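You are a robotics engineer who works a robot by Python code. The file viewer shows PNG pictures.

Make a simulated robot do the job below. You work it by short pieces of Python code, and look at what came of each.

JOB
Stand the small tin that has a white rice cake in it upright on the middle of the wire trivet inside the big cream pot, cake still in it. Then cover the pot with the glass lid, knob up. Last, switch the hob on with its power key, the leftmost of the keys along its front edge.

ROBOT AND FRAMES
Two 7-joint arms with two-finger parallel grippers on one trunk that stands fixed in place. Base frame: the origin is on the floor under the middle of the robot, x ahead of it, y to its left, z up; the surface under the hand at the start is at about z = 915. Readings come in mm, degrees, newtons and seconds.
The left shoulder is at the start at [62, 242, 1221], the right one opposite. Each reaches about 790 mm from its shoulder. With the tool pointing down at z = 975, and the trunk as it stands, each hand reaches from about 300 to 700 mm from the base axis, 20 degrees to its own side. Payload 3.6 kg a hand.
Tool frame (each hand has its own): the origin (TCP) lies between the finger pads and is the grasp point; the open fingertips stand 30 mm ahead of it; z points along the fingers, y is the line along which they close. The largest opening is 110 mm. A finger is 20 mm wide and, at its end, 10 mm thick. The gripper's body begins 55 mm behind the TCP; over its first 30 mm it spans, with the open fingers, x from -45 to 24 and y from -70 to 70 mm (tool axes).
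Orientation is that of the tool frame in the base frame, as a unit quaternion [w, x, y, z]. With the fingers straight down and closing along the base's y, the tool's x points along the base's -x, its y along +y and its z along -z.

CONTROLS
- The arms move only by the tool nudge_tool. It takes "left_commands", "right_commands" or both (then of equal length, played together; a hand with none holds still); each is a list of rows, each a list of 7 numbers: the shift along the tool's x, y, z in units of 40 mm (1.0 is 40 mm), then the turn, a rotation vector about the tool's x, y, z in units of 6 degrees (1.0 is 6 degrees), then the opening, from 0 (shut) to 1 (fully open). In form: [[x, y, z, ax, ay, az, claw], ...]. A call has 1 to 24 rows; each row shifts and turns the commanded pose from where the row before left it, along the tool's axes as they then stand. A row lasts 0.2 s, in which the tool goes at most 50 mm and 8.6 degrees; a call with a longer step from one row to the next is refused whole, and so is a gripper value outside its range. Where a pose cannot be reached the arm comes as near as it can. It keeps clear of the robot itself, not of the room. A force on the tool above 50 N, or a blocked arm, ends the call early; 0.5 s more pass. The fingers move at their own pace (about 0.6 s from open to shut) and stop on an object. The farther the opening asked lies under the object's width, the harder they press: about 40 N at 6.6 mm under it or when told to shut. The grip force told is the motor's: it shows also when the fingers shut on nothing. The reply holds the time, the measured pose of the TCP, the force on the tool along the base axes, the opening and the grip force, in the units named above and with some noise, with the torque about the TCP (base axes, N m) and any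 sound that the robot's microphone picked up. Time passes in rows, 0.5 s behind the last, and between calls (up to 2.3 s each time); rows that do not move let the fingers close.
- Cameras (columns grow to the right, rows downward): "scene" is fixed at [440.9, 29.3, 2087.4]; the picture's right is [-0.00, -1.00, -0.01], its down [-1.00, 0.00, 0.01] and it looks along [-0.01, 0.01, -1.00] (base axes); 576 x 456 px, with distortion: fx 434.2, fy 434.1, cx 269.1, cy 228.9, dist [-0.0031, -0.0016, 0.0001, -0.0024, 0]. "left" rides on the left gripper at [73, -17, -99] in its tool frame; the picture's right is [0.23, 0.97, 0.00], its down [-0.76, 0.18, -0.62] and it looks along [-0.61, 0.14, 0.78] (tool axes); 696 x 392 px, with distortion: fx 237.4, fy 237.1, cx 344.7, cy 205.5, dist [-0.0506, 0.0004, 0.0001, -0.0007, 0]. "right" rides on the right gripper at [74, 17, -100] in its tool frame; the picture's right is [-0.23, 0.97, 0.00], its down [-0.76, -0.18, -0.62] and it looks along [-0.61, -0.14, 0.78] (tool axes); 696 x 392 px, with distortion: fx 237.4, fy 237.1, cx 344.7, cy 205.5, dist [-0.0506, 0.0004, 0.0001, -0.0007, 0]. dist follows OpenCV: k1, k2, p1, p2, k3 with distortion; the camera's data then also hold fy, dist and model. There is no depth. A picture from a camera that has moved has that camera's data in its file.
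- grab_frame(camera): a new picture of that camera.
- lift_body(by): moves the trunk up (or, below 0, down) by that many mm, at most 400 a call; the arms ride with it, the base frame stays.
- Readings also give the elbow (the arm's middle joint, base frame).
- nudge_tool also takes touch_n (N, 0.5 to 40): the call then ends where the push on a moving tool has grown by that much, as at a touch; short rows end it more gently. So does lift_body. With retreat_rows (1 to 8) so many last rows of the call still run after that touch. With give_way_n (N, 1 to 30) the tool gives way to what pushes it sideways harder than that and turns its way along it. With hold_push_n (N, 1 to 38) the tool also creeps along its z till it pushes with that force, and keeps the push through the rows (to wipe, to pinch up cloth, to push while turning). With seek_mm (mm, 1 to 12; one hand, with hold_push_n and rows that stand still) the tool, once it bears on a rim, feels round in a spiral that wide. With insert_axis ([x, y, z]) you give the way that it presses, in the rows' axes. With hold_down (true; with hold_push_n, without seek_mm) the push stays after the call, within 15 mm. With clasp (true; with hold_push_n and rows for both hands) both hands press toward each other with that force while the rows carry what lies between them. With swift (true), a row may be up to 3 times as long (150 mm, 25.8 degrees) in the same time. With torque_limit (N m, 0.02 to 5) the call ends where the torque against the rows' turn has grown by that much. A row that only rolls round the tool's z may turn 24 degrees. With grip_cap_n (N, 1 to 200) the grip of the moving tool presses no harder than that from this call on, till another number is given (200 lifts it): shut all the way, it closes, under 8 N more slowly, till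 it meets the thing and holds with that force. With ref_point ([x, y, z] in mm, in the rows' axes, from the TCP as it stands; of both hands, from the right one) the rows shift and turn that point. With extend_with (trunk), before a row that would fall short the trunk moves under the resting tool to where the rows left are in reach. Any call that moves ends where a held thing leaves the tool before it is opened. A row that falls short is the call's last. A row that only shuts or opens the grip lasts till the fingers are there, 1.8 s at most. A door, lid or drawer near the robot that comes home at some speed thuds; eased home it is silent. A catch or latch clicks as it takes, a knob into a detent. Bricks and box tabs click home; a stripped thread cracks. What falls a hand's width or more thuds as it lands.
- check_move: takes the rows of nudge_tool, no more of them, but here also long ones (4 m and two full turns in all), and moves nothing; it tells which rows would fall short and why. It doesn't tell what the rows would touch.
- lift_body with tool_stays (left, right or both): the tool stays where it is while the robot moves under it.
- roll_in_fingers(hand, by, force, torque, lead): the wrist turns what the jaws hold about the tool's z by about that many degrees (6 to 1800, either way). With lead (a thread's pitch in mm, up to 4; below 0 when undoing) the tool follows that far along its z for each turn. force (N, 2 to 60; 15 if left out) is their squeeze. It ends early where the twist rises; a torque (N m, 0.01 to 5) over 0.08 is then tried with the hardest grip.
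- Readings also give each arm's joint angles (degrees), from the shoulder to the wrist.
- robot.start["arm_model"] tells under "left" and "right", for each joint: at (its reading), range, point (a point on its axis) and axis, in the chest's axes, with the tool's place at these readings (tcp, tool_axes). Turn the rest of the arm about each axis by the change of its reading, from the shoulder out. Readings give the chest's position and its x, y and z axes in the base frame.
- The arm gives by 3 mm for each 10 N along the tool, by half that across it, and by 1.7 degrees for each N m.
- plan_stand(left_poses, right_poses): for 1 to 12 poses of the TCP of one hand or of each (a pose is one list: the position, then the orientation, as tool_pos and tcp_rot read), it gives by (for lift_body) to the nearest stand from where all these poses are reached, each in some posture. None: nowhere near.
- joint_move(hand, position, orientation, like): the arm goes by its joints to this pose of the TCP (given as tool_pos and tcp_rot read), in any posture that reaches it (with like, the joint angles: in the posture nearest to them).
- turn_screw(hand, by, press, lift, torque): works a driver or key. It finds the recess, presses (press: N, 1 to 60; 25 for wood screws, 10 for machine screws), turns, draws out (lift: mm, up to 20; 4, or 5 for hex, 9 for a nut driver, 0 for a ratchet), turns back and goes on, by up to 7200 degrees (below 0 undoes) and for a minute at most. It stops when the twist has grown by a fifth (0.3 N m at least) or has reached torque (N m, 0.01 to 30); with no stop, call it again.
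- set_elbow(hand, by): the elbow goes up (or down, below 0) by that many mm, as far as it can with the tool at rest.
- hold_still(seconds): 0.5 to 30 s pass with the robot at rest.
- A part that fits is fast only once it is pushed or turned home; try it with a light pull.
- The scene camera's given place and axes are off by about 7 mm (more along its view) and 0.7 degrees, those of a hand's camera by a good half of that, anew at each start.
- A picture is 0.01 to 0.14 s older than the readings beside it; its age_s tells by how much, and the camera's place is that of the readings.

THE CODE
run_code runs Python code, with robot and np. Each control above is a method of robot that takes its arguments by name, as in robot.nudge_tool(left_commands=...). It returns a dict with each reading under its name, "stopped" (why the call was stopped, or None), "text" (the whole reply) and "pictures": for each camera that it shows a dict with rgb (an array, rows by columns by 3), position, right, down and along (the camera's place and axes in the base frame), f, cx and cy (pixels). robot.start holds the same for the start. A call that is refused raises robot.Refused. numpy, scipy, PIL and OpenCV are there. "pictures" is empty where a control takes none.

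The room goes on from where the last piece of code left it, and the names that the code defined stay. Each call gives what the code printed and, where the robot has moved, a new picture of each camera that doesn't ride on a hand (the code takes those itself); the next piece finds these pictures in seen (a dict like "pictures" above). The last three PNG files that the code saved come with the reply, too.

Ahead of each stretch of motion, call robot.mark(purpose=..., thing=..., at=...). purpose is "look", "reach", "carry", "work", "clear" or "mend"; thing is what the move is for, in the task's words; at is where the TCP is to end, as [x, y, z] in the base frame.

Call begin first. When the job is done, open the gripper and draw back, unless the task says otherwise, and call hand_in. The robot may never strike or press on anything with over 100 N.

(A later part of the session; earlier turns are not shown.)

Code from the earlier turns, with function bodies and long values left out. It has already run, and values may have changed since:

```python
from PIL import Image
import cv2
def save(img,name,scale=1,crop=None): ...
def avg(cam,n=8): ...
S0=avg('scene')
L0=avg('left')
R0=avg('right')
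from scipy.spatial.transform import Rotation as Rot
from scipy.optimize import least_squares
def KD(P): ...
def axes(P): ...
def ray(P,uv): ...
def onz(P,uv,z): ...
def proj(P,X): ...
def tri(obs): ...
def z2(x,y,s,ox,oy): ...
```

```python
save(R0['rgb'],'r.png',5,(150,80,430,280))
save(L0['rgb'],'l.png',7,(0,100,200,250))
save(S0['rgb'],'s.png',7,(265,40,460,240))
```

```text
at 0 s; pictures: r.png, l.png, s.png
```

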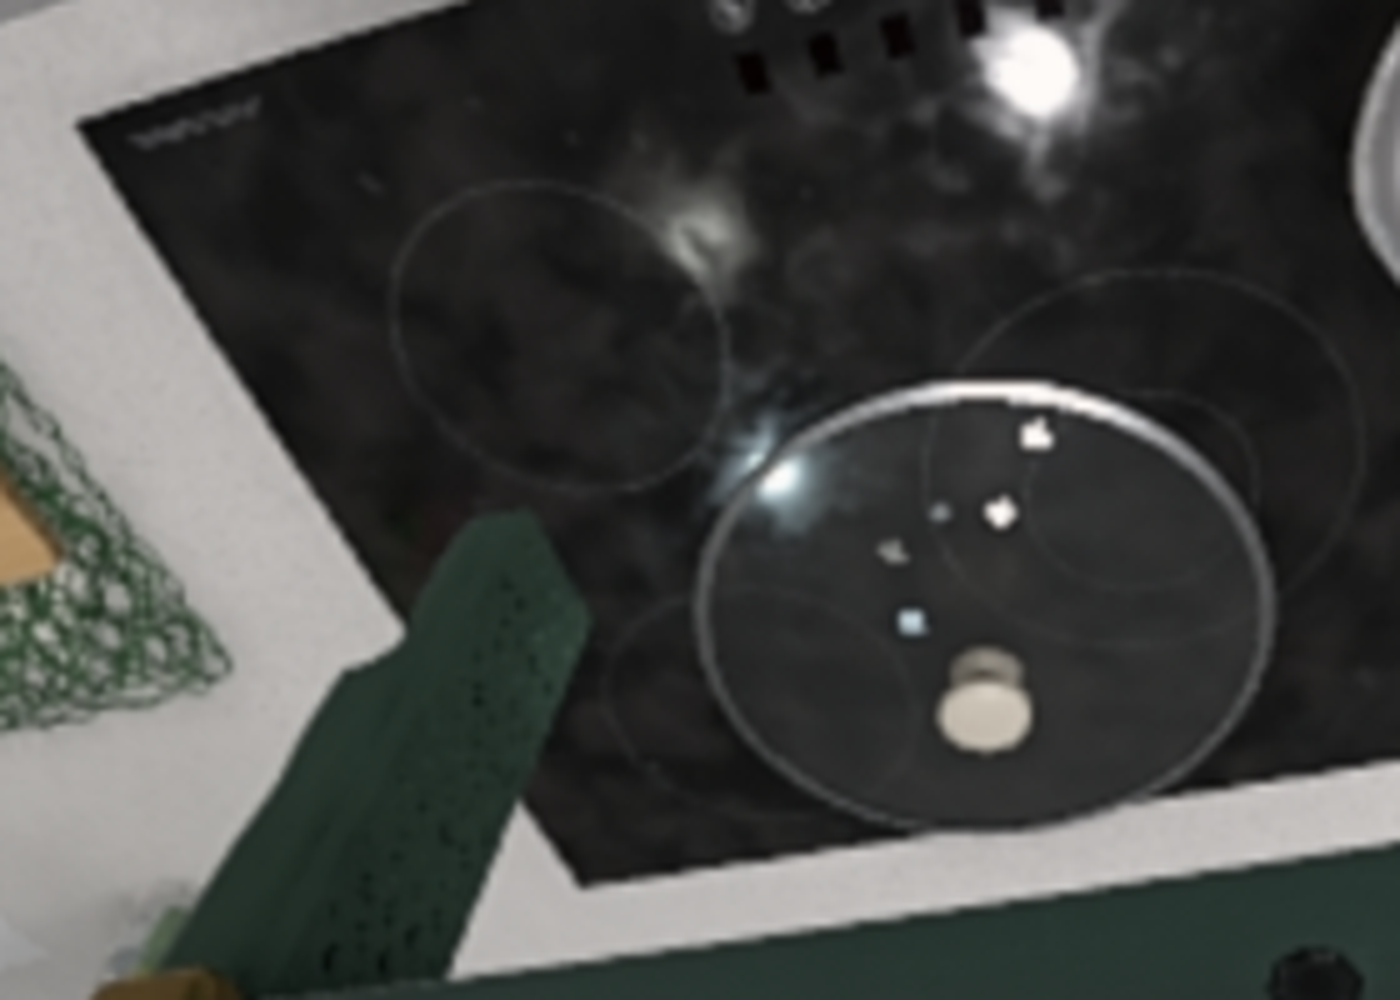

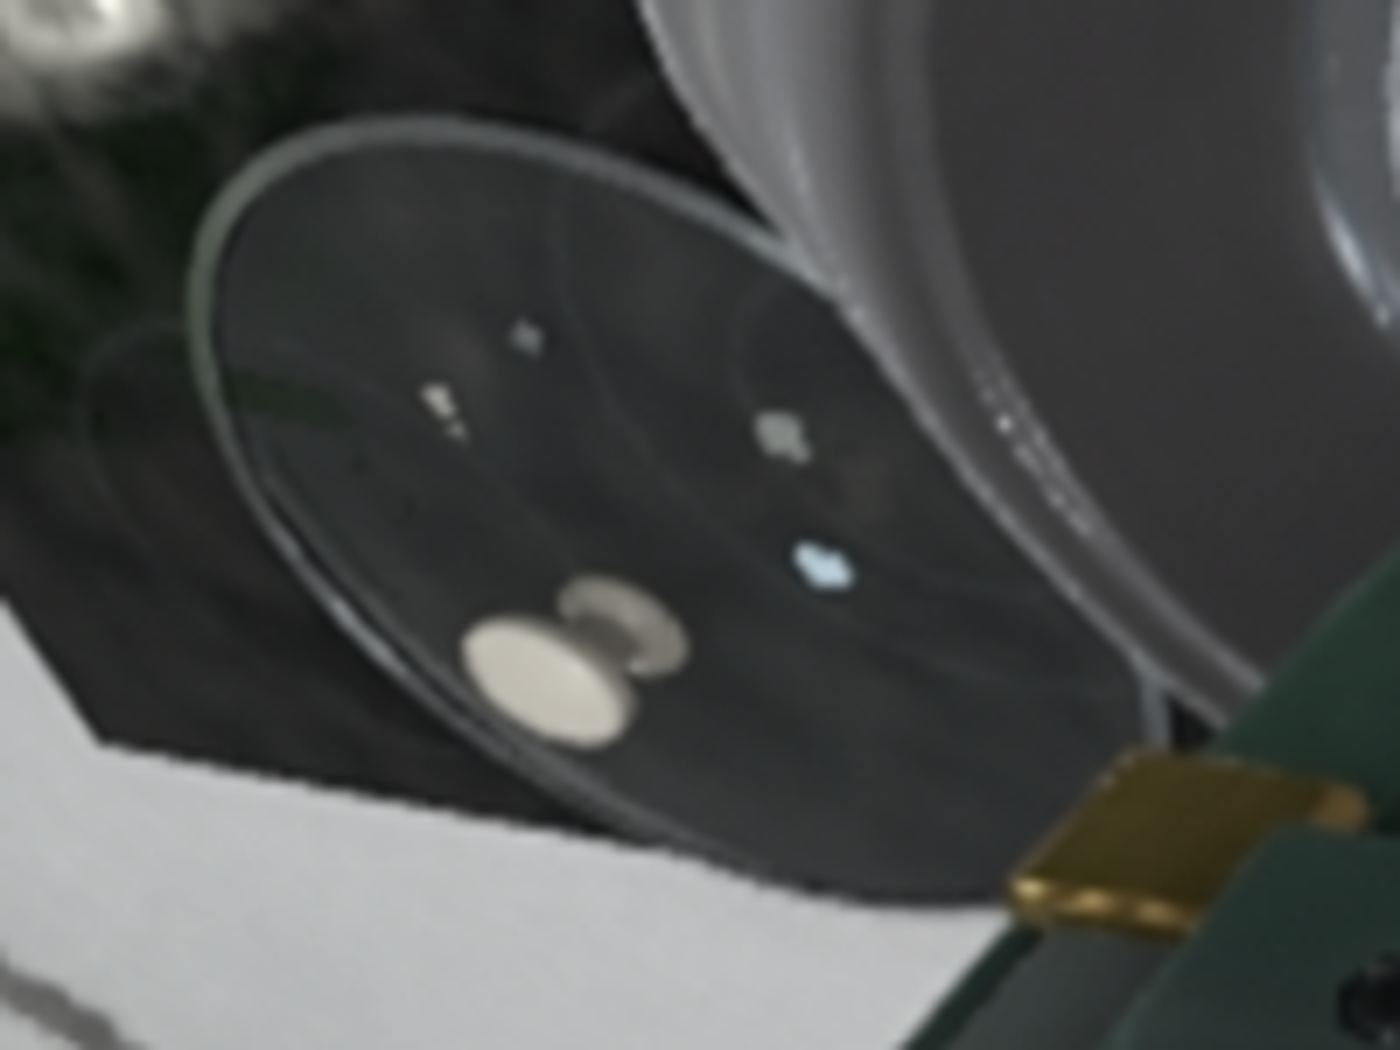

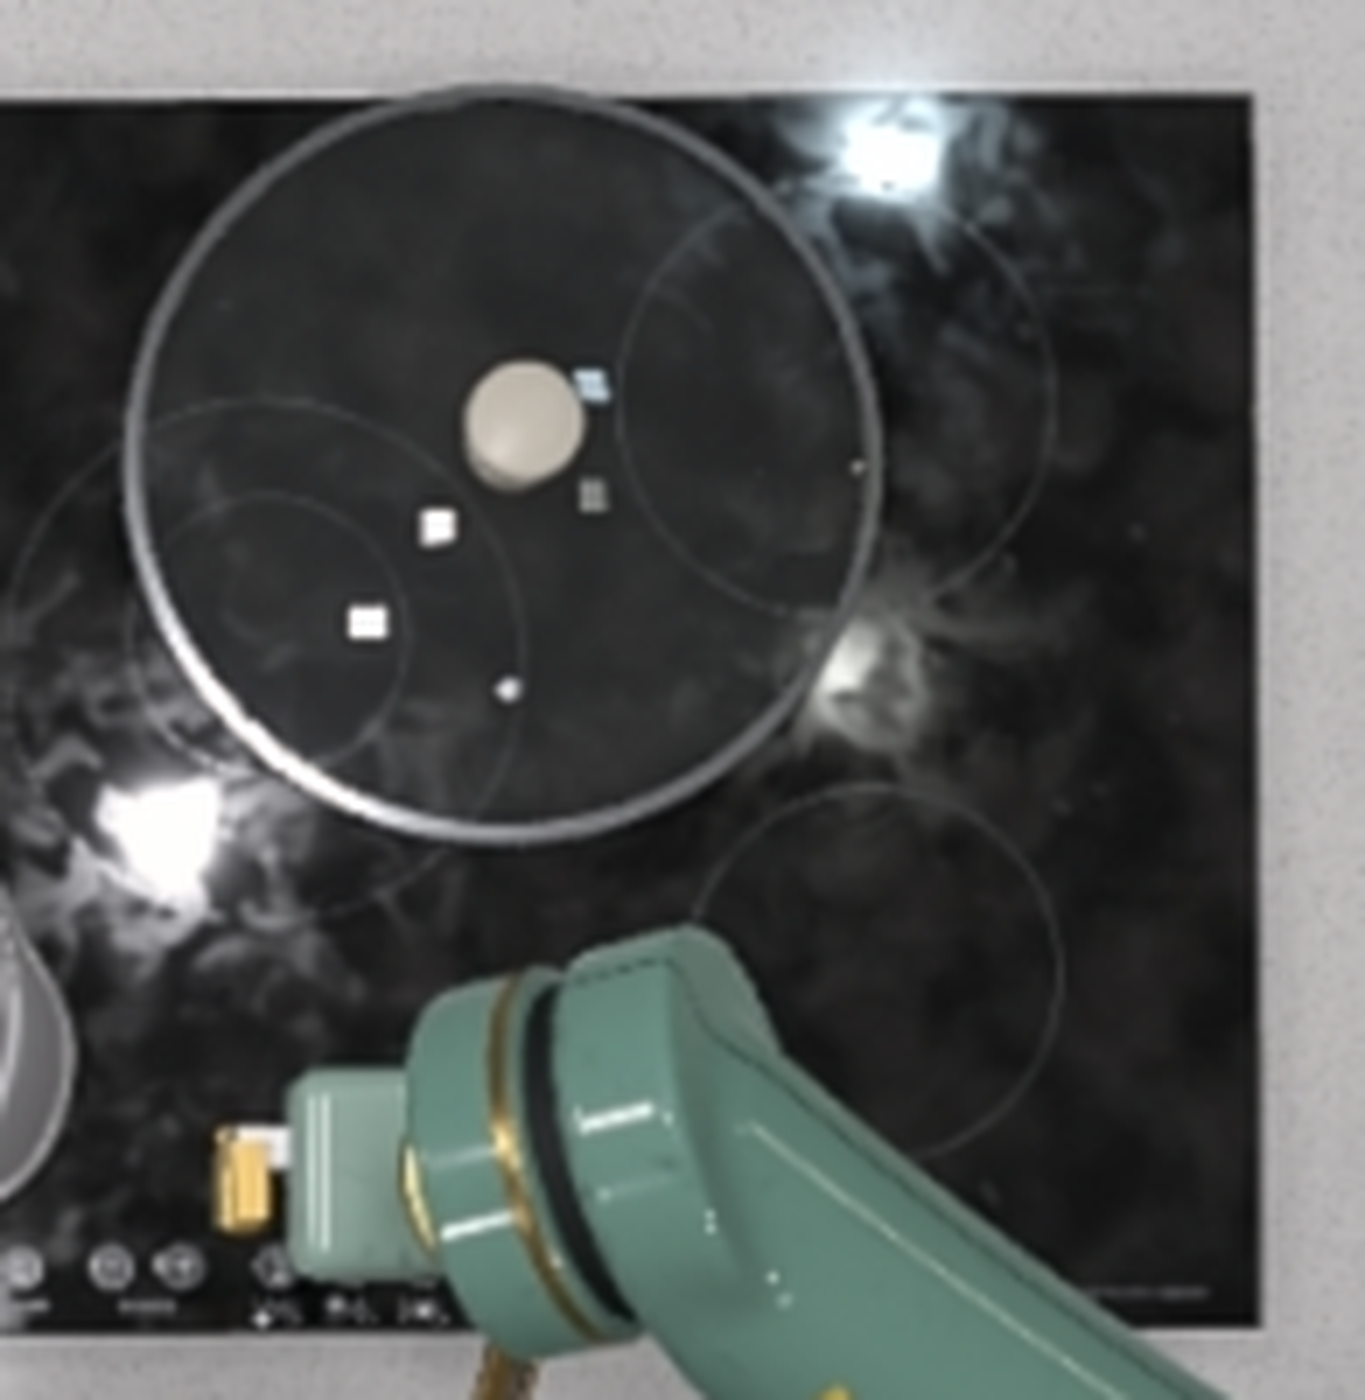

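```python
def Rq(q): return Rot.from_quat([q[1],q[2],q[3],q[0]]).as_matrix()
views={'S0':(S0,'scene'),'L0':(L0,'left'),'R0':(R0,'right')}
OBS={
'key':{'R0':z2(1003,219,7,270,20),'L0':z2(1069,232,7,0,0),'S0':z2(379,310,10,230,190)},
'minus':{'R0':z2(861,255,7,270,20),'L0':z2(908,207,7,0,0),'S0':z2(509,309,10,230,190)},
'plus':{'R0':z2(755,281,7,270,20),'L0':z2(785,185,7,0,0),'S0':z2(609,308,10,230,190)},
'k5':{'R0':z2(184,430,7,270,20),'L0':z2(172,104,7,0,0)},
'k1':{'R0':z2(605,318,7,270,20),'L0':z2(620,157,7,0,0)},
'i3':{'R0':z2(372,298,7,270,20),'L0':z2(365,34,7,0,0),'S0':z2(957,373,10,230,190)},
'i1':{'R0':z2(615,220,7,270,20),'L0':z2(625,50,7,0,0),'S0':z2(724,383,10,230,190)},
'hobFR':{'R0':z2(76,124,5,150,80),'S0':z2(1261,1328,7,265,40)},
'hobBR':{'R0':z2(581,888,5,150,80),'S0':z2(1253,94,7,265,40),'L0':z2(100,742,7,0,100)},
'knob':{'R0':z2(985,717,5,150,80),'S0':z2(526,419,7,265,40),'L0':z2(545,685,7,0,100)},
'tc':{'R0':z2(597,600,6,410,0),'L0':z2(888,607,5,80,10),'S0':z2(771,666,9,120,105)},
'tFR':{'R0':z2(503,514,6,410,0),'L0':z2(786,489,5,80,10),'S0':z2(884,786,9,120,105)},
'tFL':{'R0':z2(727,477,6,410,0),'L0':z2(997,547,5,80,10),'S0':z2(648,769,9,120,105)},
'tBL':{'R0':z2(668,698,6,410,0),'L0':z2(970,721,5,80,10),'S0':z2(675,545,9,120,105)},
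'tBR':{'R0':z2(460,724,6,410,0),'S0':z2(900,563,9,120,105)},
'cake':{'L0':z2(560,400,6,310,10),'S0':z2(878,858,7,0,110)},
'tong':{'R0':z2(1055,1015,6,410,0),'L0':z2(1357,1098,5,80,10),'S0':z2(316,263,2.5,0,0)},
'tinA':{'L0':z2(1183,1027,6,310,10),'S0':z2(172,522,7,0,110)},
'tinB':{'L0':z2(1322,772,6,310,10),'S0':z2(217,752,7,0,110)},
}
planar=['key','minus','plus','k5','k1','i3','i1','hobFR','hobBR']
def corr(P,c):
    M=axes(P); Q=dict(P)
    Q['position']=P['position']+M@c[:3]
    M2=M@Rot.from_rotvec(np.radians(c[3:6])).as_matrix()
    Q['right'],Q['down'],Q['along']=M2.T
    return Q
def BA(zh=(918,4),extra=None):
    names=list(OBS)
    X0=np.array([tri([(views[v][0],uv) for v,uv in OBS[n].items()])[0] for n in names])
    def unpack(p): return dict(scene=p[:6],left=p[6:12],right=p[12:18]),p[18],dict(zip(names,p[19:].reshape(-1,3)))
    def res(p):
        C,z,X=unpack(p); V={v:corr(P,C[c]) for v,(P,c) in views.items()}
        r=[C['scene']/[5,5,9,.5,.5,.5],C['left']/[3,3,4,.3,.3,.3],C['right']/[3,3,4,.3,.3,.3],[(z-zh[0])/zh[1]]]
        for n in names:
            for v,uv in OBS[n].items(): r.append((proj(V[v],X[n])-uv)/.4)
            if n in planar: r.append([(X[n][2]-z)/.7])
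        if extra: r+=extra(C,V,X)
        return np.concatenate(r)
    s=least_squares(res,np.r_[np.zeros(18),918,X0.ravel()],loss='soft_l1',f_scale=2)
    C,z,X=unpack(s.x); V={v:corr(P,C[c]) for v,(P,c) in views.items()}
    cov=np.linalg.inv(s.jac.T@s.jac); sd=np.sqrt(np.diag(cov))[19:].reshape(-1,3)
    print({k:v.round(2) for k,v in C.items()},z,s.cost)
    for i,n in enumerate(names): print(n,X[n].round(1),sd[i].round(1),{v:(proj(V[v],X[n])-uv).round(1).tolist() for v,uv in OBS[n].items()})
    return C,V,X
C,V,X=BA()
```

```text
{'scene': array([ 4.24, -2.88,  0.34,  0.32,  0.09,  0.14]), 'left': array([-0.9 , -0.83, -7.61, -0.11, -0.29, -0.14]), 'right': array([ 3.58,  0.34,  1.04, -0.05, -0.26, -0.17])} 914.9203633539429 16.041338539637085
key [465.4  36.2 915.1] [3.  2.8 3.6] {'R0': [-0.1, -0.2], 'L0': [0.1, 0.2], 'S0': [0.2, 0.1]}
minus [466.1   1.4 915.1] [3.  2.9 3.6] {'R0': [-0.0, 0.0], 'L0': [0.1, -0.1], 'S0': [0.1, -0.1]}
plus [466.1 -25.3 915.2] [3.  3.  3.6] {'R0': [-0.2, 0.0], 'L0': [0.2, -0.0], 'S0': [0.0, 0.0]}
k5 [ 466.5 -174.9  914.9] [3.1 3.7 3.6] {'R0': [0.0, 0.0], 'L0': [0.0, -0.0]}
k1 [466.1 -62.9 914.9] [3.  3.1 3.6] {'R0': [0.0, 0.0], 'L0': [-0.0, -0.0]}
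i3 [ 448.7 -118.5  914.5] [3.1 3.4 3.6] {'R0': [0.1, 0.1], 'L0': [-0.3, -0.1], 'S0': [-0.3, -0.1]}
i1 [445.6 -56.1 914.7] [3.  3.1 3.6] {'R0': [0.1, -0.0], 'L0': [-0.1, 0.1], 'S0': [-0.1, 0.1]}
hobFR [ 441.3 -442.1  914.9] [3.5 5.3 3.6] {'R0': [-0.0, -0.1], 'S0': [-0.0, -0.1]}
hobBR [ 916.2 -441.5  914.8] [5.4 5.7 3.6] {'R0': [0.1, 0.2], 'S0': [0.2, 0.4], 'L0': [0.1, 0.2]}
knob [ 774.  -150.1  976.4] [4.1 3.8 3.5] {'R0': [0.1, 0.1], 'S0': [0.1, 0.0], 'L0': [0.0, -0.1]}
tc [576.2 200.7 938.2] [3.2 2.8 3.8] {'R0': [0.0, 0.2], 'L0': [0.1, -0.0], 'S0': [0.1, 0.3]}
tFR [543.1 167.8 939.1] [3.1 2.7 3.7] {'R0': [-0.0, -0.6], 'L0': [-0.1, 0.2], 'S0': [-0.0, -0.6]}
tFL [547.5 235.7 936.6] [3.1 2.8 3.8] {'R0': [0.3, 0.2], 'L0': [0.2, -0.3], 'S0': [0.7, -0.2]}
tBL [613.1 229.8 937.1] [3.3 2.8 3.8] {'R0': [0.0, 0.2], 'L0': [-0.1, -0.4], 'S0': [-0.2, -0.1]}
tBR [607.3 162.7 938.2] [3.4 3.  4.7] {'R0': [0.0, -0.0], 'S0': [0.1, -0.1]}
cake [436.2 401.  976.3] [3.1 3.8 9. ] {'L0': [-0.1, -0.1], 'S0': [-0.1, -0.1]}
tong [774.3 414.2 929.7] [4.4 3.6 4.5] {'R0': [-0.4, -0.1], 'L0': [-0.1, 0.5], 'S0': [-0.5, 0.5]}
tinA [563.9 679.6 939.2] [4.  5.7 6.1] {'L0': [0.1, -0.0], 'S0': [0.1, -0.1]}
tinB [475.8 661.8 942.2] [3.6 6.  6.6] {'L0': [-0.1, 0.1], 'S0': [-0.1, 0.2]}
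at 0 s; pictures: none, as the robot has not moved
```

```python
def fitcirc(obs,c0,fixz=None):
    def res(p):
        z=p[2] if fixz is None else fixz
        r=[]
        for P,pts in obs:
            Q=onz(P,np.array(pts),z); r.append(np.hypot(Q[:,0]-p[0],Q[:,1]-p[1])-p[3])
        if fixz is not None: r.append([p[2]-fixz])
        return np.concatenate(r)
    s=least_squares(res,c0); return s.x.round(1),np.round(s.fun,1)
def Z(pts,s,ox,oy): return [z2(x,y,s,ox,oy) for x,y in pts]
potS=Z([(740,63),(560,92),(400,172),(950,105),(1130,225),(1240,400),(740,1178),(520,1135),(960,1140),(330,1003),(215,815),(1100,1052)],9,120,105)
potL=Z([(620,73),(450,102),(850,117),(1050,240),(1200,395),(1290,570),(300,790),(400,903),(900,1112),(1050,1103)],5,80,10)
potR=Z([(700,82),(850,15),(1150,5),(1290,88),(1375,250),(600,1187),(800,1135),(1000,1045),(520,215)],6,410,0)
print('pot',fitcirc([(V['S0'],potS),(V['L0'],potL),(V['R0'],potR)],[576,200,1050,150]))
lidS=Z([(505,84),(124,465),(883,465),(505,846),(236,197),(773,197),(236,733),(773,733)],7,265,40)
lidR=Z([(990,380),(695,605),(1276,605),(990,832)],5,150,80)
lidL=Z([(430,114),(186,300),(940,911),(700,186),(245,165)],7,0,100)
print('lid',fitcirc([(V['S0'],lidS),(V['L0'],lidL),(V['R0'],lidR)],[774,-150,920,140]))
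dishL=Z([(490,135),(122,520),(797,450),(440,830),(700,208),(250,228),(700,730),(260,785)],6,310,10)
dishS=Z([(940,980),(1150,815),(930,520),(810,545),(720,845),(800,940),(1075,930)],7,0,110)
dishR=Z([(1070,20),(1050,160),(985,285),(880,400)],7,520,0)
print('dish',fitcirc([(V['S0'],dishS),(V['L0'],dishL),(V['R0'],dishR)],[450,380,950,80]))
tinL=Z([(428,420),(722,400),(550,570),(600,255),(470,320),(680,290),(460,525),(660,528)],6,310,10)
tinS=Z([(770,840),(870,937),(972,840),(800,910),(940,910)],7,0,110)
tinR=Z([(810,30),(830,105),(900,135),(960,118)],7,520,0)
print('tin',fitcirc([(V['S0'],tinS),(V['L0'],tinL),(V['R0'],tinR)],[436,400,960,33]))
trS=Z([(775,337),(452,665),(1102,665),(775,992),(545,435),(1005,895),(1005,435)],9,120,105)
trL=Z([(830,298),(597,520),(1163,610),(940,845),(1100,450),(650,680)],5,80,10)
trR=Z([(700,243),(917,460),(277,670),(480,892),(800,740),(400,400)],6,410,0)
print('trivet',fitcirc([(V['S0'],trS),(V['L0'],trL),(V['R0'],trR)],[576,200,930,90]))
cL=Z([(1445,725),(1380,662),(1280,885),(1200,820),(1400,828)],6,310,10)
cS=Z([(125,752),(217,662),(217,845)],7,0,110)
print('canB',fitcirc([(V['S0'],cS),(V['L0'],cL)],[476,660,950,33]))
```

```text
pot (array([ 577.9,  197.2, 1032.2,  150.9]), array([ 0.2, -0.4, -0. ,  0.8,  1.1, -1. , -0.7, -1.1,  2. , -1.5, -2.1,
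        2. ,  1.6,  1.1,  2.1,  0.8,  1. ,  0.5, -0.1, -1.5, -4.2,  1.7,
       -1.7, -1. , -0.1,  0.3, -1.3,  1. , -1.2,  4.7, -2.8]))
lid (array([ 773.1, -150.2,  919.6,  146. ]), array([ 0.7,  0.1, -0.3,  0.3, -0.2,  0.3, -0.3, -0.3, -1.1,  1.2,  0. ,
        0.7, -0.3, -0.5,  0.5,  0.7, -1.5]))
dish (array([477.8, 398.5, 927.4,  88.9]), array([ 0.1,  0. , -2.1,  0.3, -1.6, -0.8,  0.8, -0.9,  0.9, -0.3, -1.9,
        0.8,  0.2,  4.7,  0.4, -1.7,  0.8,  0.5, -0.4]))
tin (array([442.1, 411.9, 952.6,  35.6]), array([ 1.5,  0.2,  2.6,  0.9,  1.1, -0.5, -0.5, -0.2, -1.2, -1.3, -1.2,
       -0.4, -0.3, -0.3,  0. , -0.5,  0.1]))
trivet (array([577.4, 199.5, 938. ,  95.5]), array([ 0.9, -0.3,  0.4,  0.8,  0.2,  0.1, -0.1,  0. , -0.3, -0.4, -0.7,
       -0.9, -0.9,  0.4,  0. ,  0.4, -0.2,  0.9, -0.5]))
canB (array([476. , 658.2, 948.1,  34.2]), array([ 0.3, -0.2,  0.4, -0.6, -0.2, -0.2,  0.2,  0.4]))
at 0 s; pictures: none, as the robot has not moved
```

```python
def circ(x,y,z,r,n=90):
    a=np.linspace(0,2*np.pi,n); return np.c_[x+r*np.cos(a),y+r*np.sin(a),np.full(n,z)]
def over(P,curves,name,scale,crop,gamma=1):
    img=255*(np.clip(np.asarray(P['rgb'],float),0,255)/255)**gamma
    im=Image.fromarray(img.astype(np.uint8)).crop(crop)
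    im=np.array(im.resize((int(im.width*scale),int(im.height*scale)),Image.BICUBIC))
    cols=[(255,0,0),(0,200,0),(0,80,255),(255,0,255),(255,160,0),(0,220,220)]
    for i,c in enumerate(curves):
        uv=(proj(P,np.atleast_2d(c))+.5-crop[:2])*scale
        for p in uv:
            if np.all(np.abs(p)<1e5): cv2.circle(im,(int(round(p[0])),int(round(p[1]))),2 if len(uv)>1 else 4,cols[i%6],-1)
    Image.fromarray(im).save(name)
cs=[circ(441,411,952,34,40),circ(441,411,918,30,40),circ(477.8,398.5,927.4,88.9)]
over(V['L0'],cs,'l.png',10,(325,25,455,155))
over(V['R0'],cs,'r.png',14,(600,0,696,80))
over(V['S0'],cs,'s.png',16,(95,180,175,255))
```

```text
at 0 s; pictures: l.png, r.png, s.png
```

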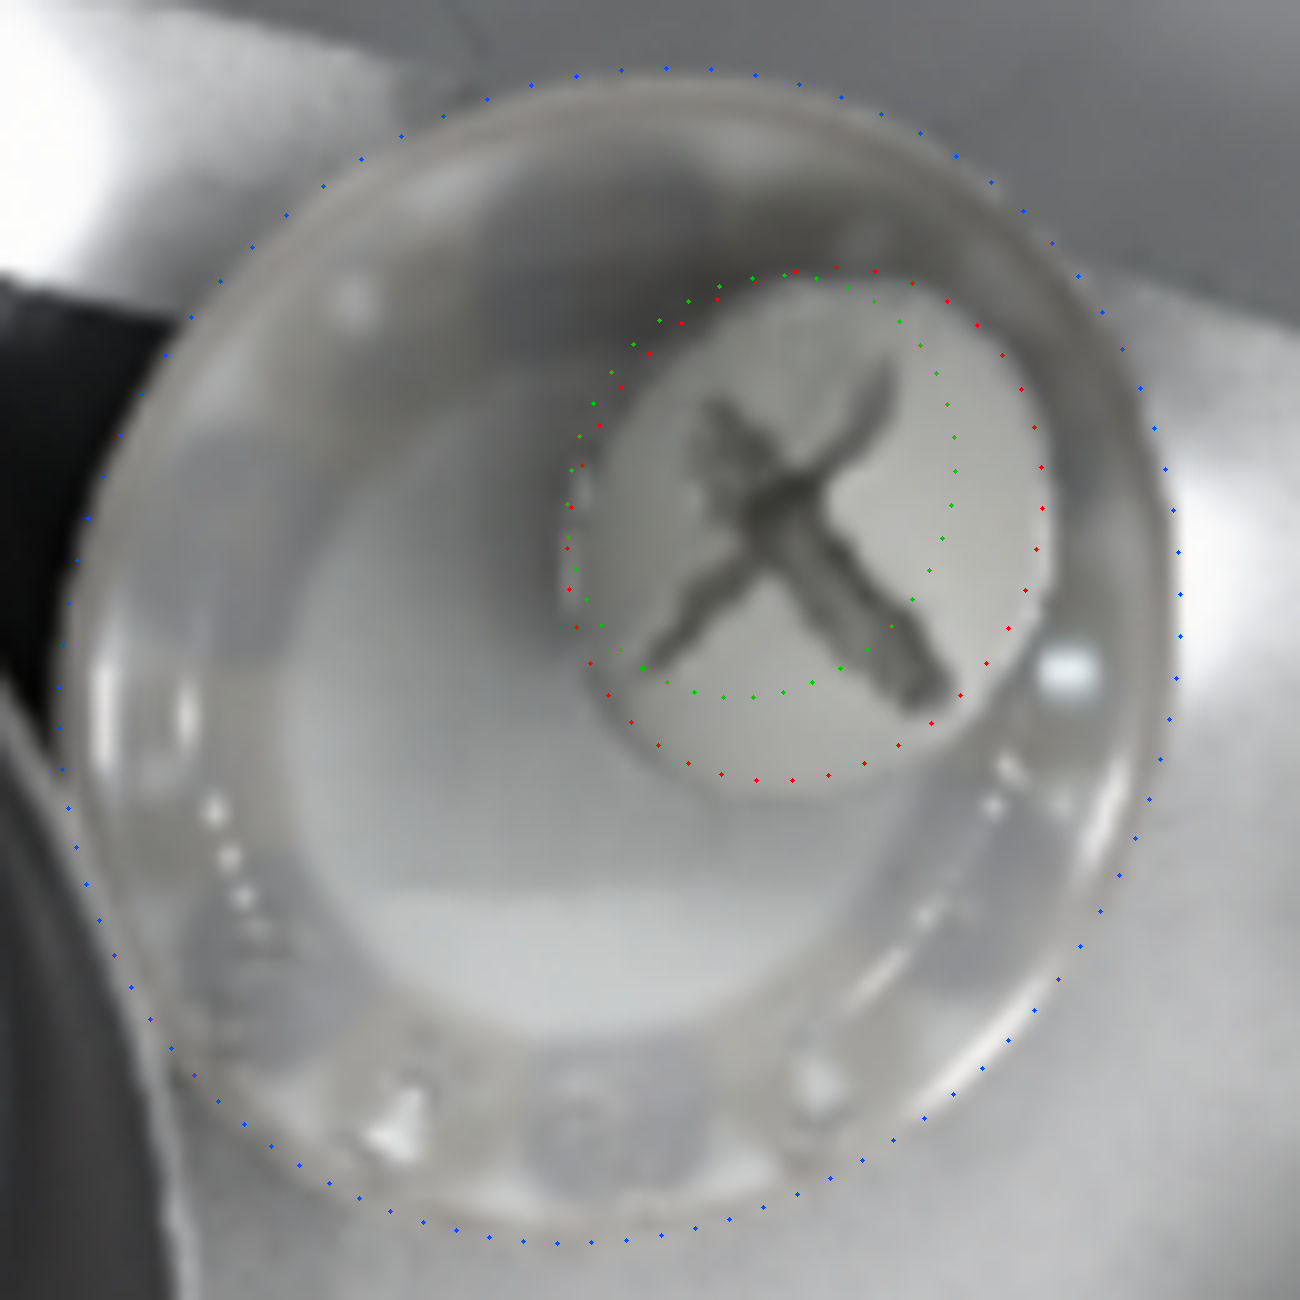

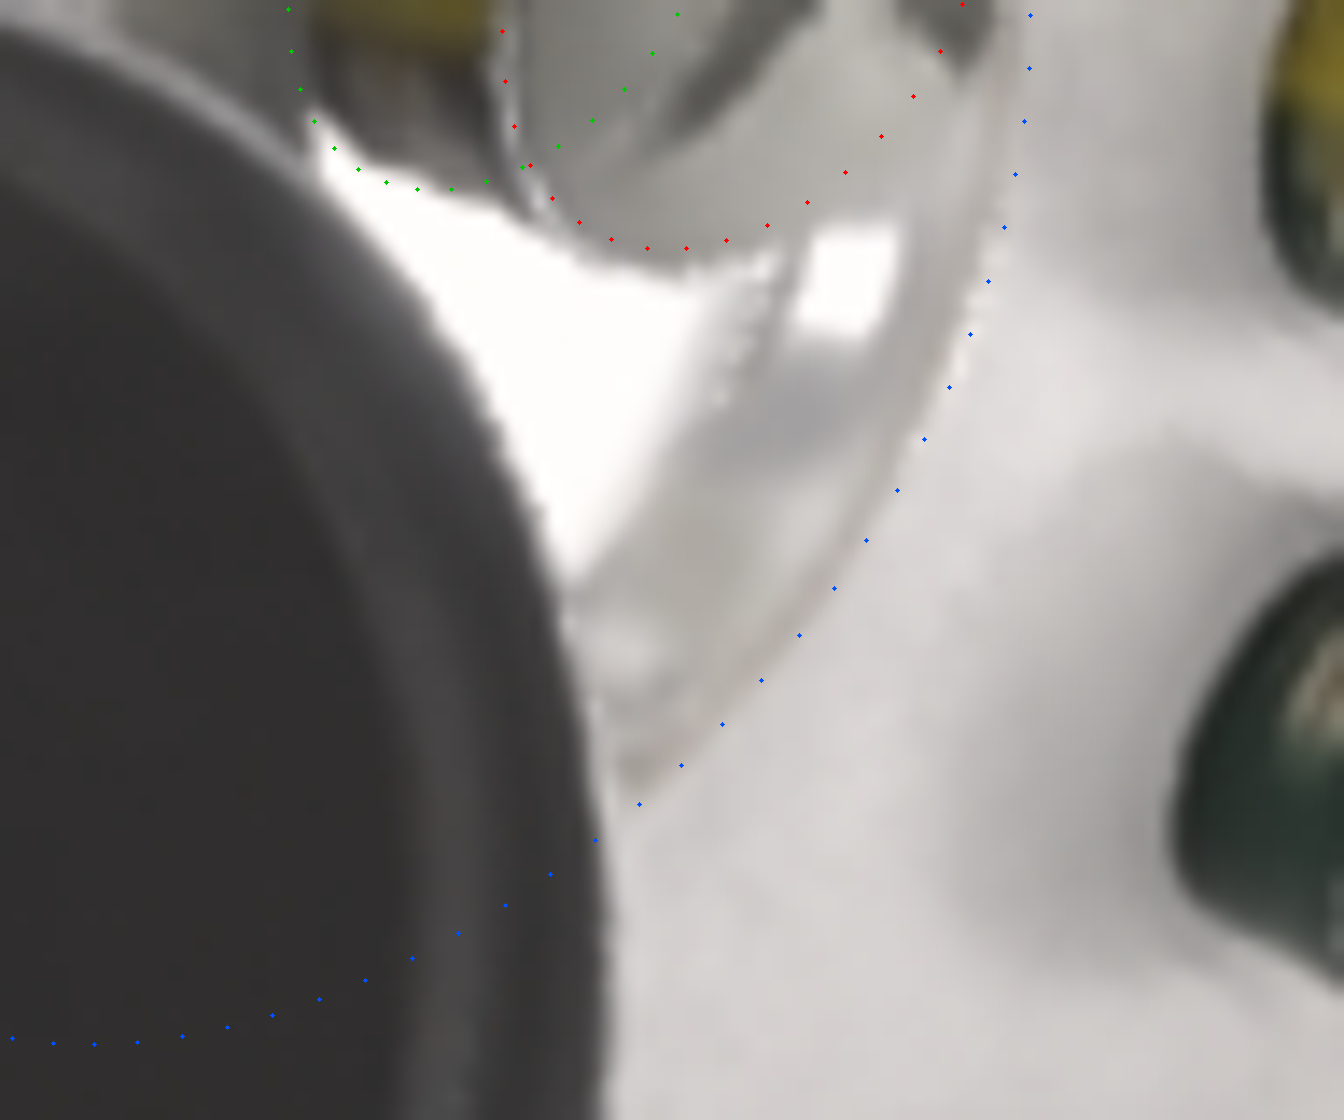

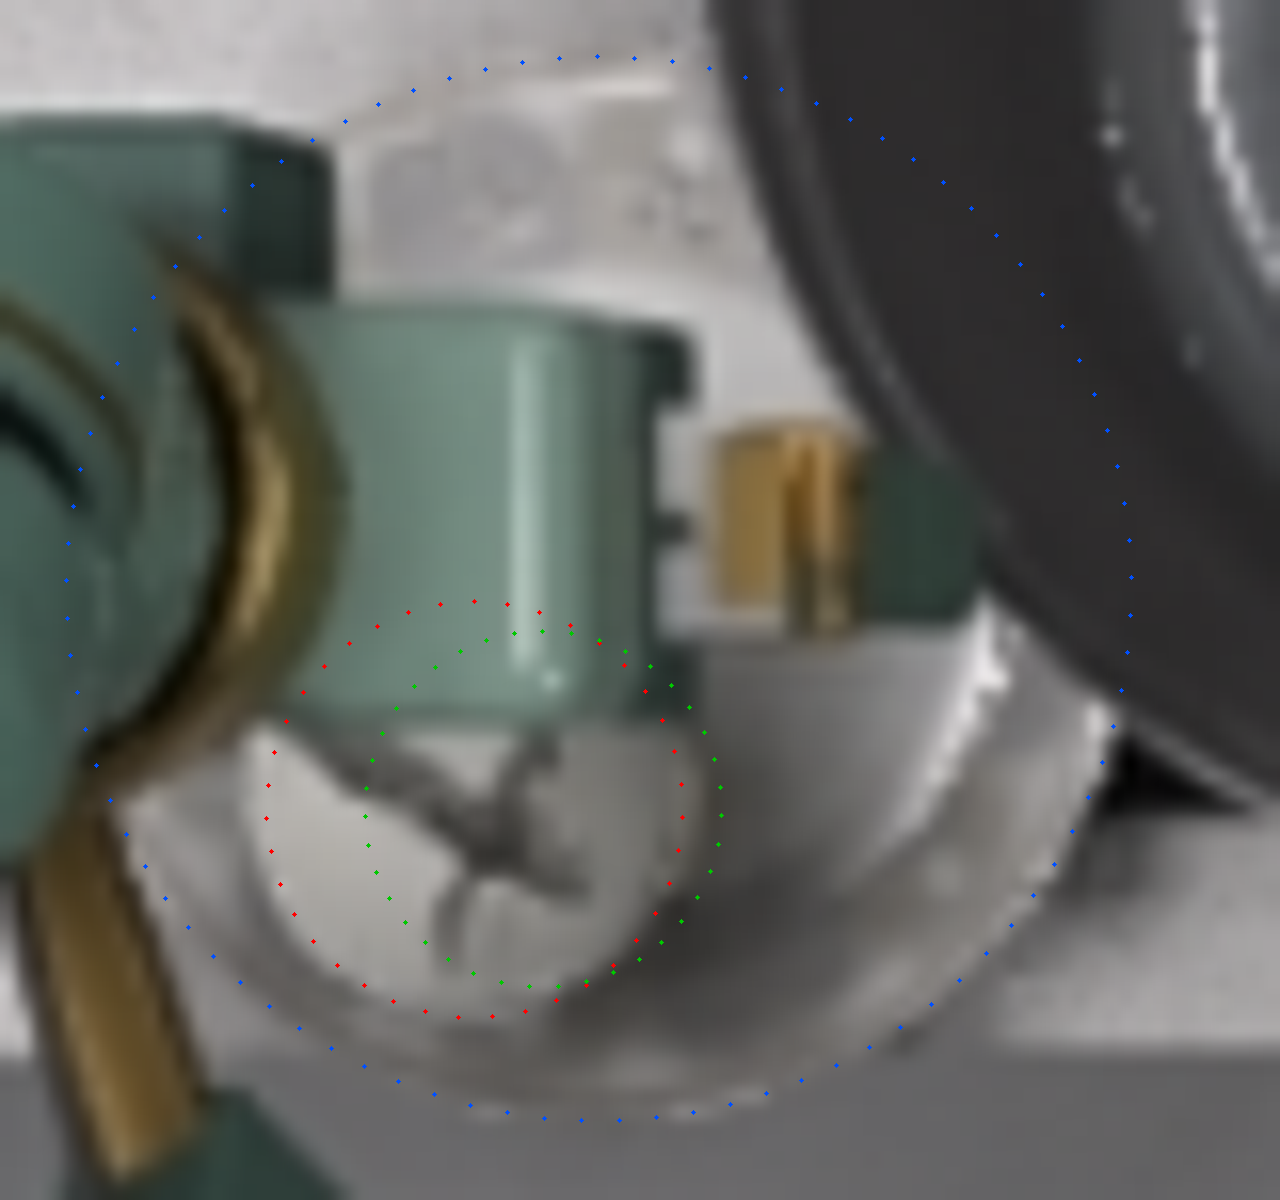

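```python
save(R0['rgb'],'r.png',12,(15,160,135,240))
save(S0['rgb'],'s.png',16,(516,150,576,210))
save(L0['rgb'],'l.png',6,(450,90,696,310))
```

```text
at 0 s; pictures: r.png, s.png, l.png
```

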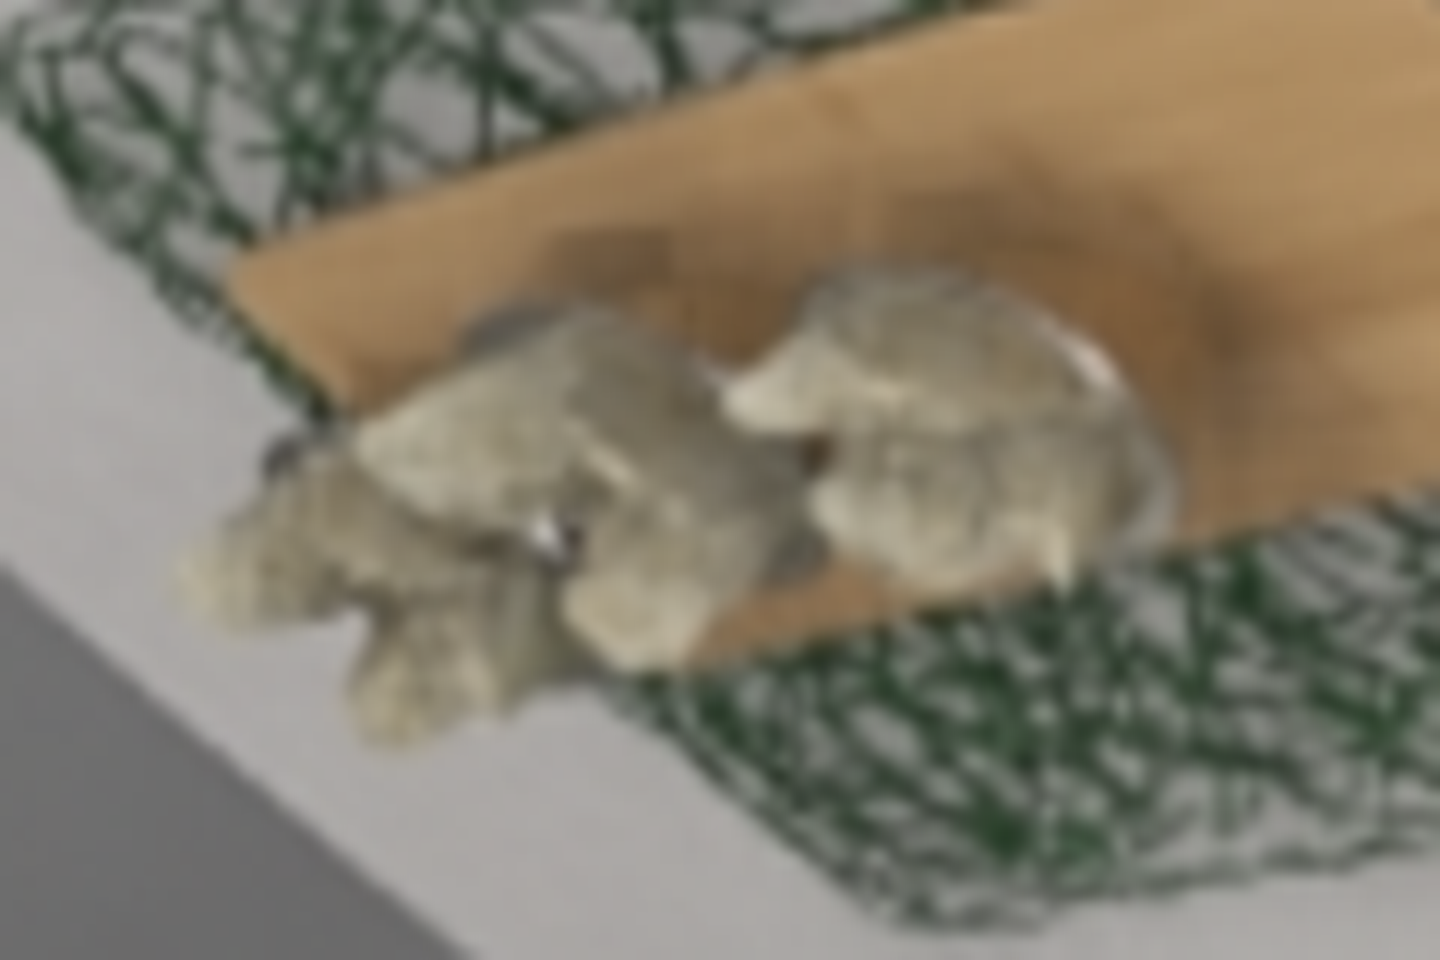

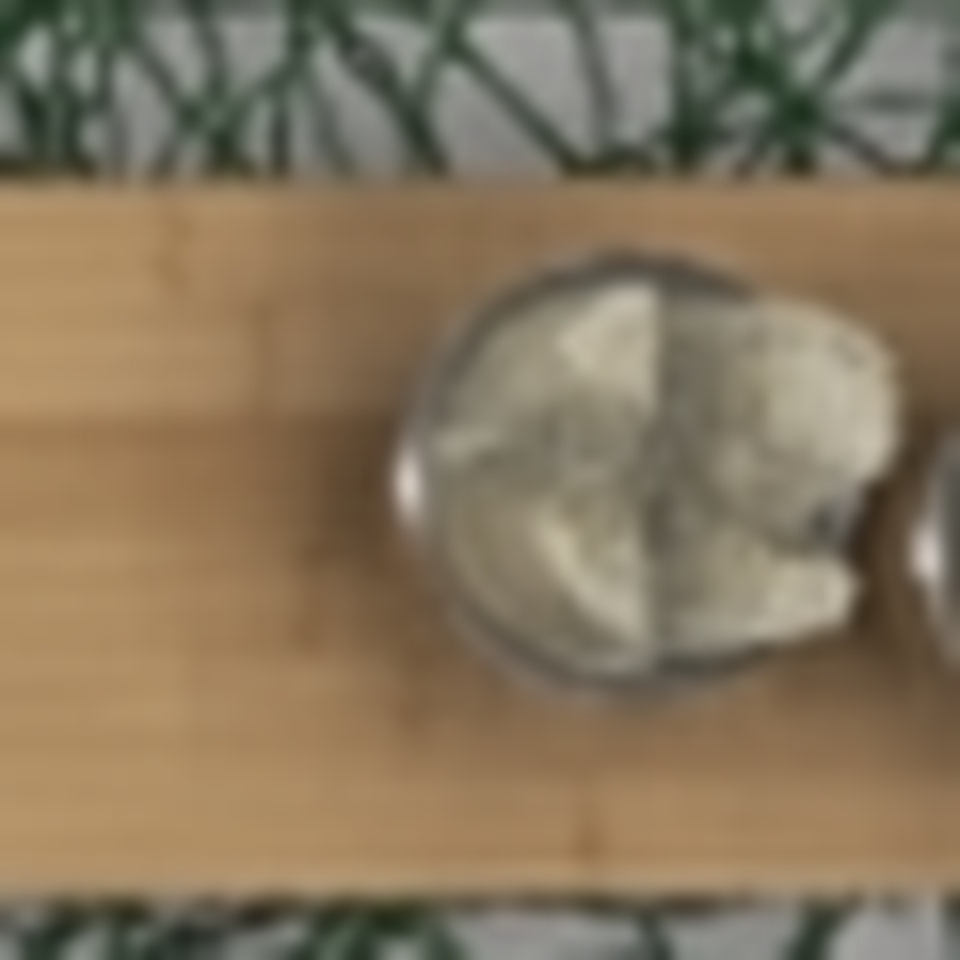

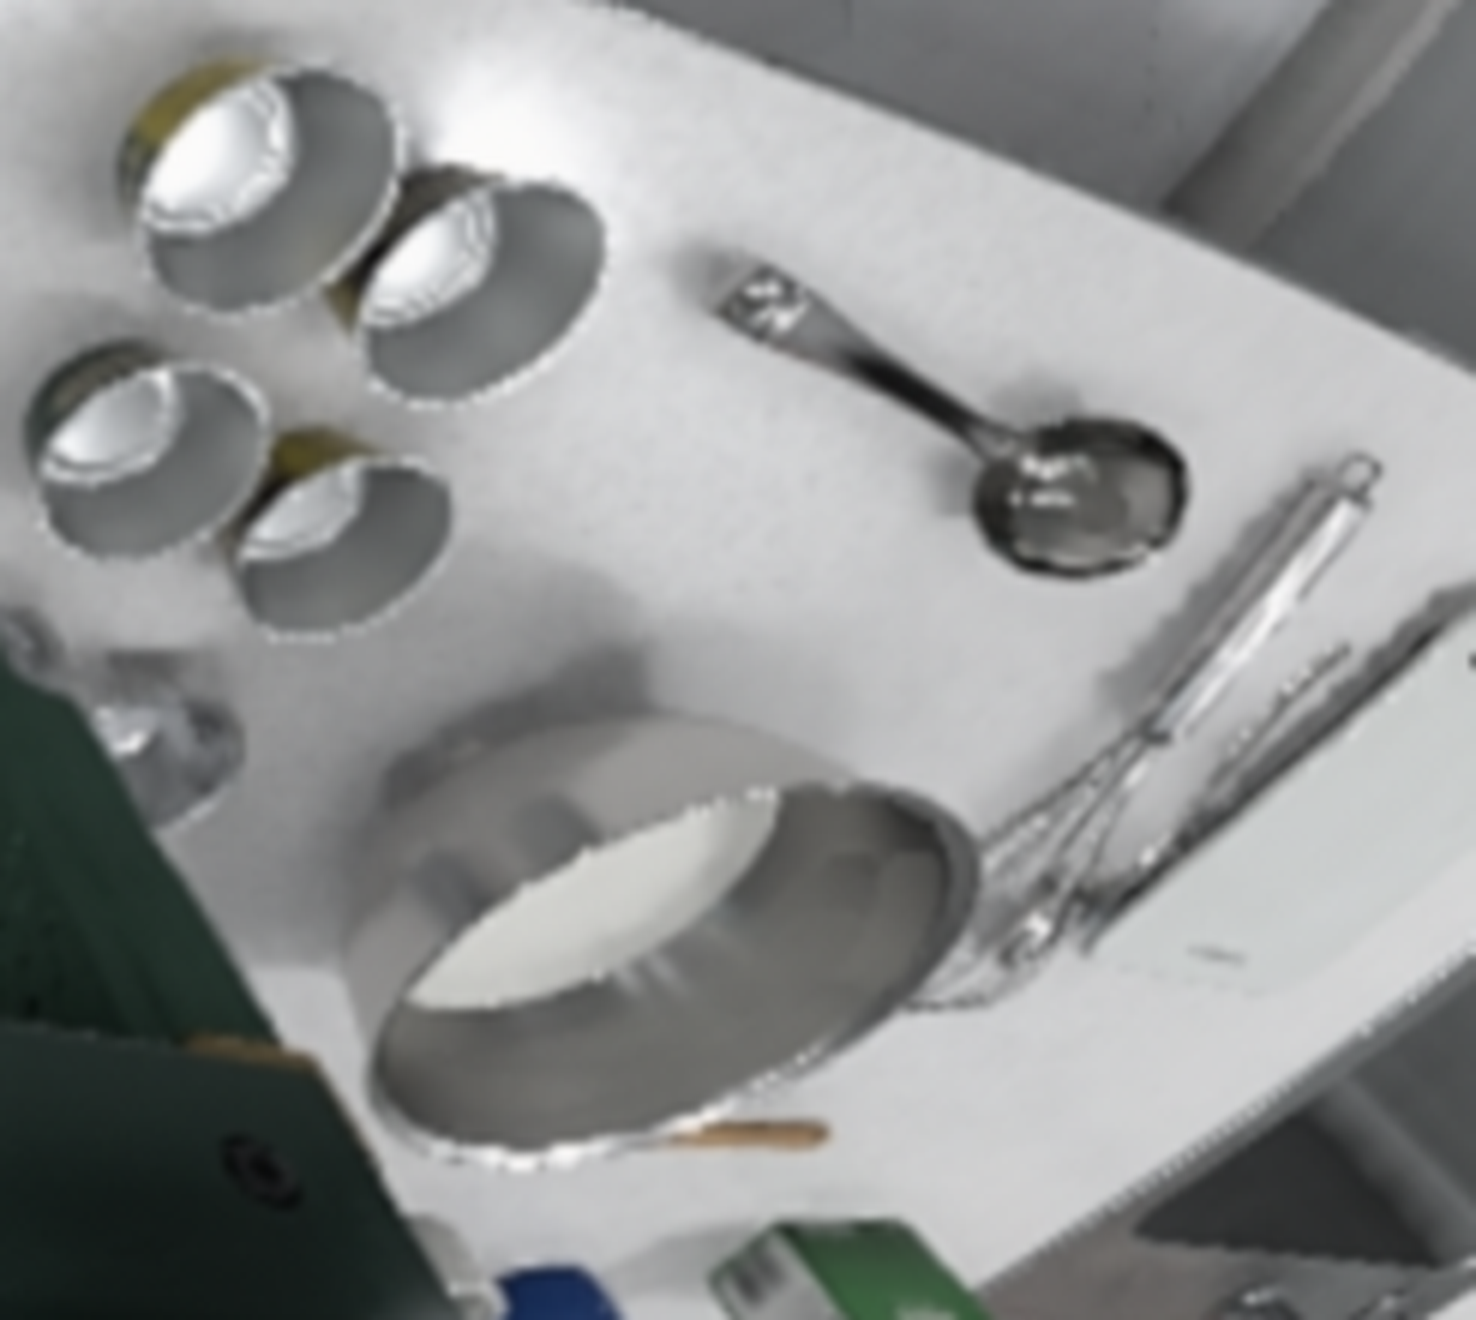

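```python
from scipy.spatial.transform import Slerp
DOWN=np.diag([-1.,1,-1])
def ori(yaw=0,pitch=0,roll=0):
    # yaw about base z; pitch>0 tips the fingers forward (away from the robot)
    return Rot.from_euler('z',yaw,degrees=True).as_matrix()@Rot.from_euler('y',-pitch,degrees=True).as_matrix()@Rot.from_euler('x',roll,degrees=True).as_matrix()@DOWN
def quat(M):
    q=Rot.from_matrix(M).as_quat(); return [q[3],q[0],q[1],q[2]]
def pose(p,M): return [float(v) for v in list(p)+quat(M)]
print(onz(V['S0'],Z([(1330,615),(1402,770),(1385,865),(1345,925),(1290,962),(1170,1010)],9,120,105),1032).round())
LP=[pose([442,411,962],ori(-22)),pose([442,411,1110],ori(-22)),pose([577,200,1110],ori(-22)),pose([577,200,983],ori(-22))]
print(robot.plan_stand(left_poses=LP)['text'])
for pit in [0,10,20,30]:
    RP=[pose([773.5,-150,982],ori(10,pit)),pose([750,-120,1125],ori(15,pit)),pose([578,198,1125],ori(40,pit)),pose([578,198,1085],ori(40,pit))]
    print(pit,robot.plan_stand(right_poses=RP)['text'])
print(robot.plan_stand(right_poses=[pose([452,28,941],ori(30,30))])['text'])
```

```text
[[ 579.   36. 1032.]
 [ 537.   16. 1032.]
 [ 512.   21. 1032.]
 [ 496.   32. 1032.]
 [ 486.   47. 1032.]
 [ 473.   79. 1032.]]
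by: -100.0
0 by: None
10 by: None
20 by: None
30 by: None
by: 0.0
at 0 s; pictures: scene
```

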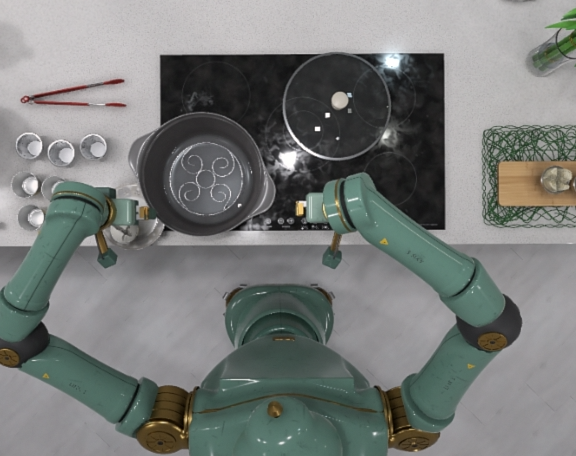

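```python
for p in LP: print('L',np.round(p[:3]),robot.plan_stand(left_poses=[p])['text'])
for pit in [0,15,30,45]:
    for p,y in [([773.5,-150,982],10),([578,198,1085],40),([578,198,1125],40)]:
        print('R',pit,p,robot.plan_stand(right_poses=[pose(p,ori(y,pit))])['text'])
for pit in [0,15,30,45,60]:
    for p,y in [([773.5,-150,982],-30),([578,198,1085],-10)]:
        print('L',pit,p,robot.plan_stand(left_poses=[pose(p,ori(y,pit))])['text'])
```

```text
L [442. 411. 962.] by: 0.0
L [ 442.  411. 1110.] by: 0.0
L [ 577.  200. 1110.] by: -100.0
L [577. 200. 983.] by: -100.0
R 0 [773.5, -150, 982] by: None
R 0 [578, 198, 1085] by: None
R 0 [578, 198, 1125] by: None
R 15 [773.5, -150, 982] by: None
R 15 [578, 198, 1085] by: None
R 15 [578, 198, 1125] by: None
R 30 [773.5, -150, 982] by: -300.0
R 30 [578, 198, 1085] by: None
R 30 [578, 198, 1125] by: None
R 45 [773.5, -150, 982] by: -300.0
R 45 [578, 198, 1085] by: -100.0
R 45 [578, 198, 1125] by: -100.0
L 0 [773.5, -150, 982] by: None
L 0 [578, 198, 1085] by: -100.0
L 15 [773.5, -150, 982] by: None
L 15 [578, 198, 1085] by: 0.0
L 30 [773.5, -150, 982] by: None
L 30 [578, 198, 1085] by: 0.0
L 45 [773.5, -150, 982] by: None
L 45 [578, 198, 1085] by: 0.0
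L 60 [773.5, -150, 982] by: None
L 60 [578, 198, 1085] by: 0.0
at 0 s; pictures: scene
```

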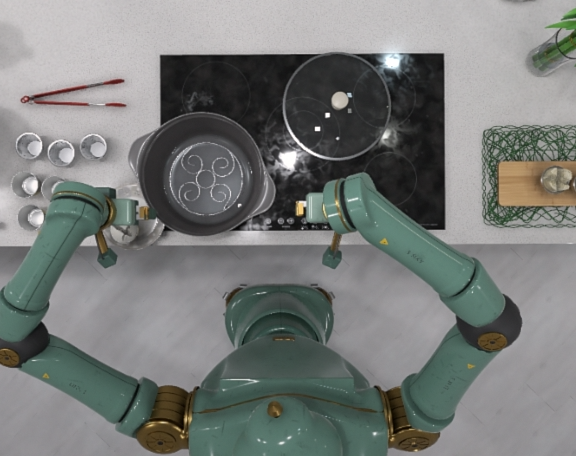

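```python
AM=robot.start['arm_model']
def fk(hand,q,chest,full=False):
    m=AM[hand]; Rm=np.eye(3); t=np.zeros(3); pts=[]
    for i in range(7):
        a=np.array(m['axis'][i]);a=a/np.linalg.norm(a);p=np.array(m['point'][i])
        pts.append(Rm@p+t)
        Ri=cv2.Rodrigues(a*np.radians(q[i]-m['at'][i]))[0]
        t=Rm@(p-Ri@p)+t; Rm=Rm@Ri
    cp,cA=chest
    P=cp+cA@(Rm@np.array(m['tcp'])+t); M=cA@Rm@np.array(m['tool_axes']).T
    if full: return P,M,np.array([cp+cA@x for x in pts])
    return P,M
def chest_of(r): return np.array(r['chest position']),np.array(r['chest axes']).T
st=robot.start
for h in ['left','right']:
    P,M,pts=fk(h,st[h+'_joint angles'],chest_of(st),True); print(P.round(1),M.round(3),pts.round(),sep='\n')
for pit in [35,40,45,50,55,60,70]:
    out=[]
    for p,y in [([773.5,-150,975],7),([740,-110,1125],12),([578,198,1085],40),([578,198,1125],40)]:
        out.append(robot.plan_stand(right_poses=[pose(p,ori(y,pit))])['text'])
    print(pit,out)
```

```text
[ 471.8  333.4 1221.7]
[[-1.     0.     0.   ]
 [ 0.     1.    -0.001]
 [-0.    -0.001 -1.   ]]
[[  61.  174. 1221.]
 [  61.  242. 1221.]
 [ 109.  319. 1246.]
 [ 243.  480. 1313.]
 [ 326.  450. 1350.]
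 [ 472.  334. 1412.]
 [ 472.  334. 1357.]]
[ 474.8  -84.4 1288.1]
[[-1.    -0.001 -0.001]
 [-0.001  1.     0.001]
 [ 0.001  0.001 -1.   ]]
[[  61. -173. 1221.]
 [  61. -242. 1221.]
 [ 129. -269. 1279.]
 [ 298. -305. 1416.]
 [ 367. -245. 1448.]
 [ 475.  -85. 1478.]
 [ 475.  -85. 1423.]]
35 ['by: -300.0', 'by: -100.0', 'by: -100.0', 'by: 0.0']
40 ['by: -300.0', 'by: -100.0', 'by: -100.0', 'by: -100.0']
45 ['by: -300.0', 'by: -100.0', 'by: -100.0', 'by: -100.0']
50 ['by: -300.0', 'by: -100.0', 'by: -100.0', 'by: -100.0']
55 ['by: -300.0', 'by: -200.0', 'by: -100.0', 'by: -100.0']
60 ['by: -200.0', 'by: -200.0', 'by: -200.0', 'by: -100.0']
70 ['by: -200.0', 'by: -100.0', 'by: -100.0', 'by: -100.0']
at 0 s; pictures: scene
```

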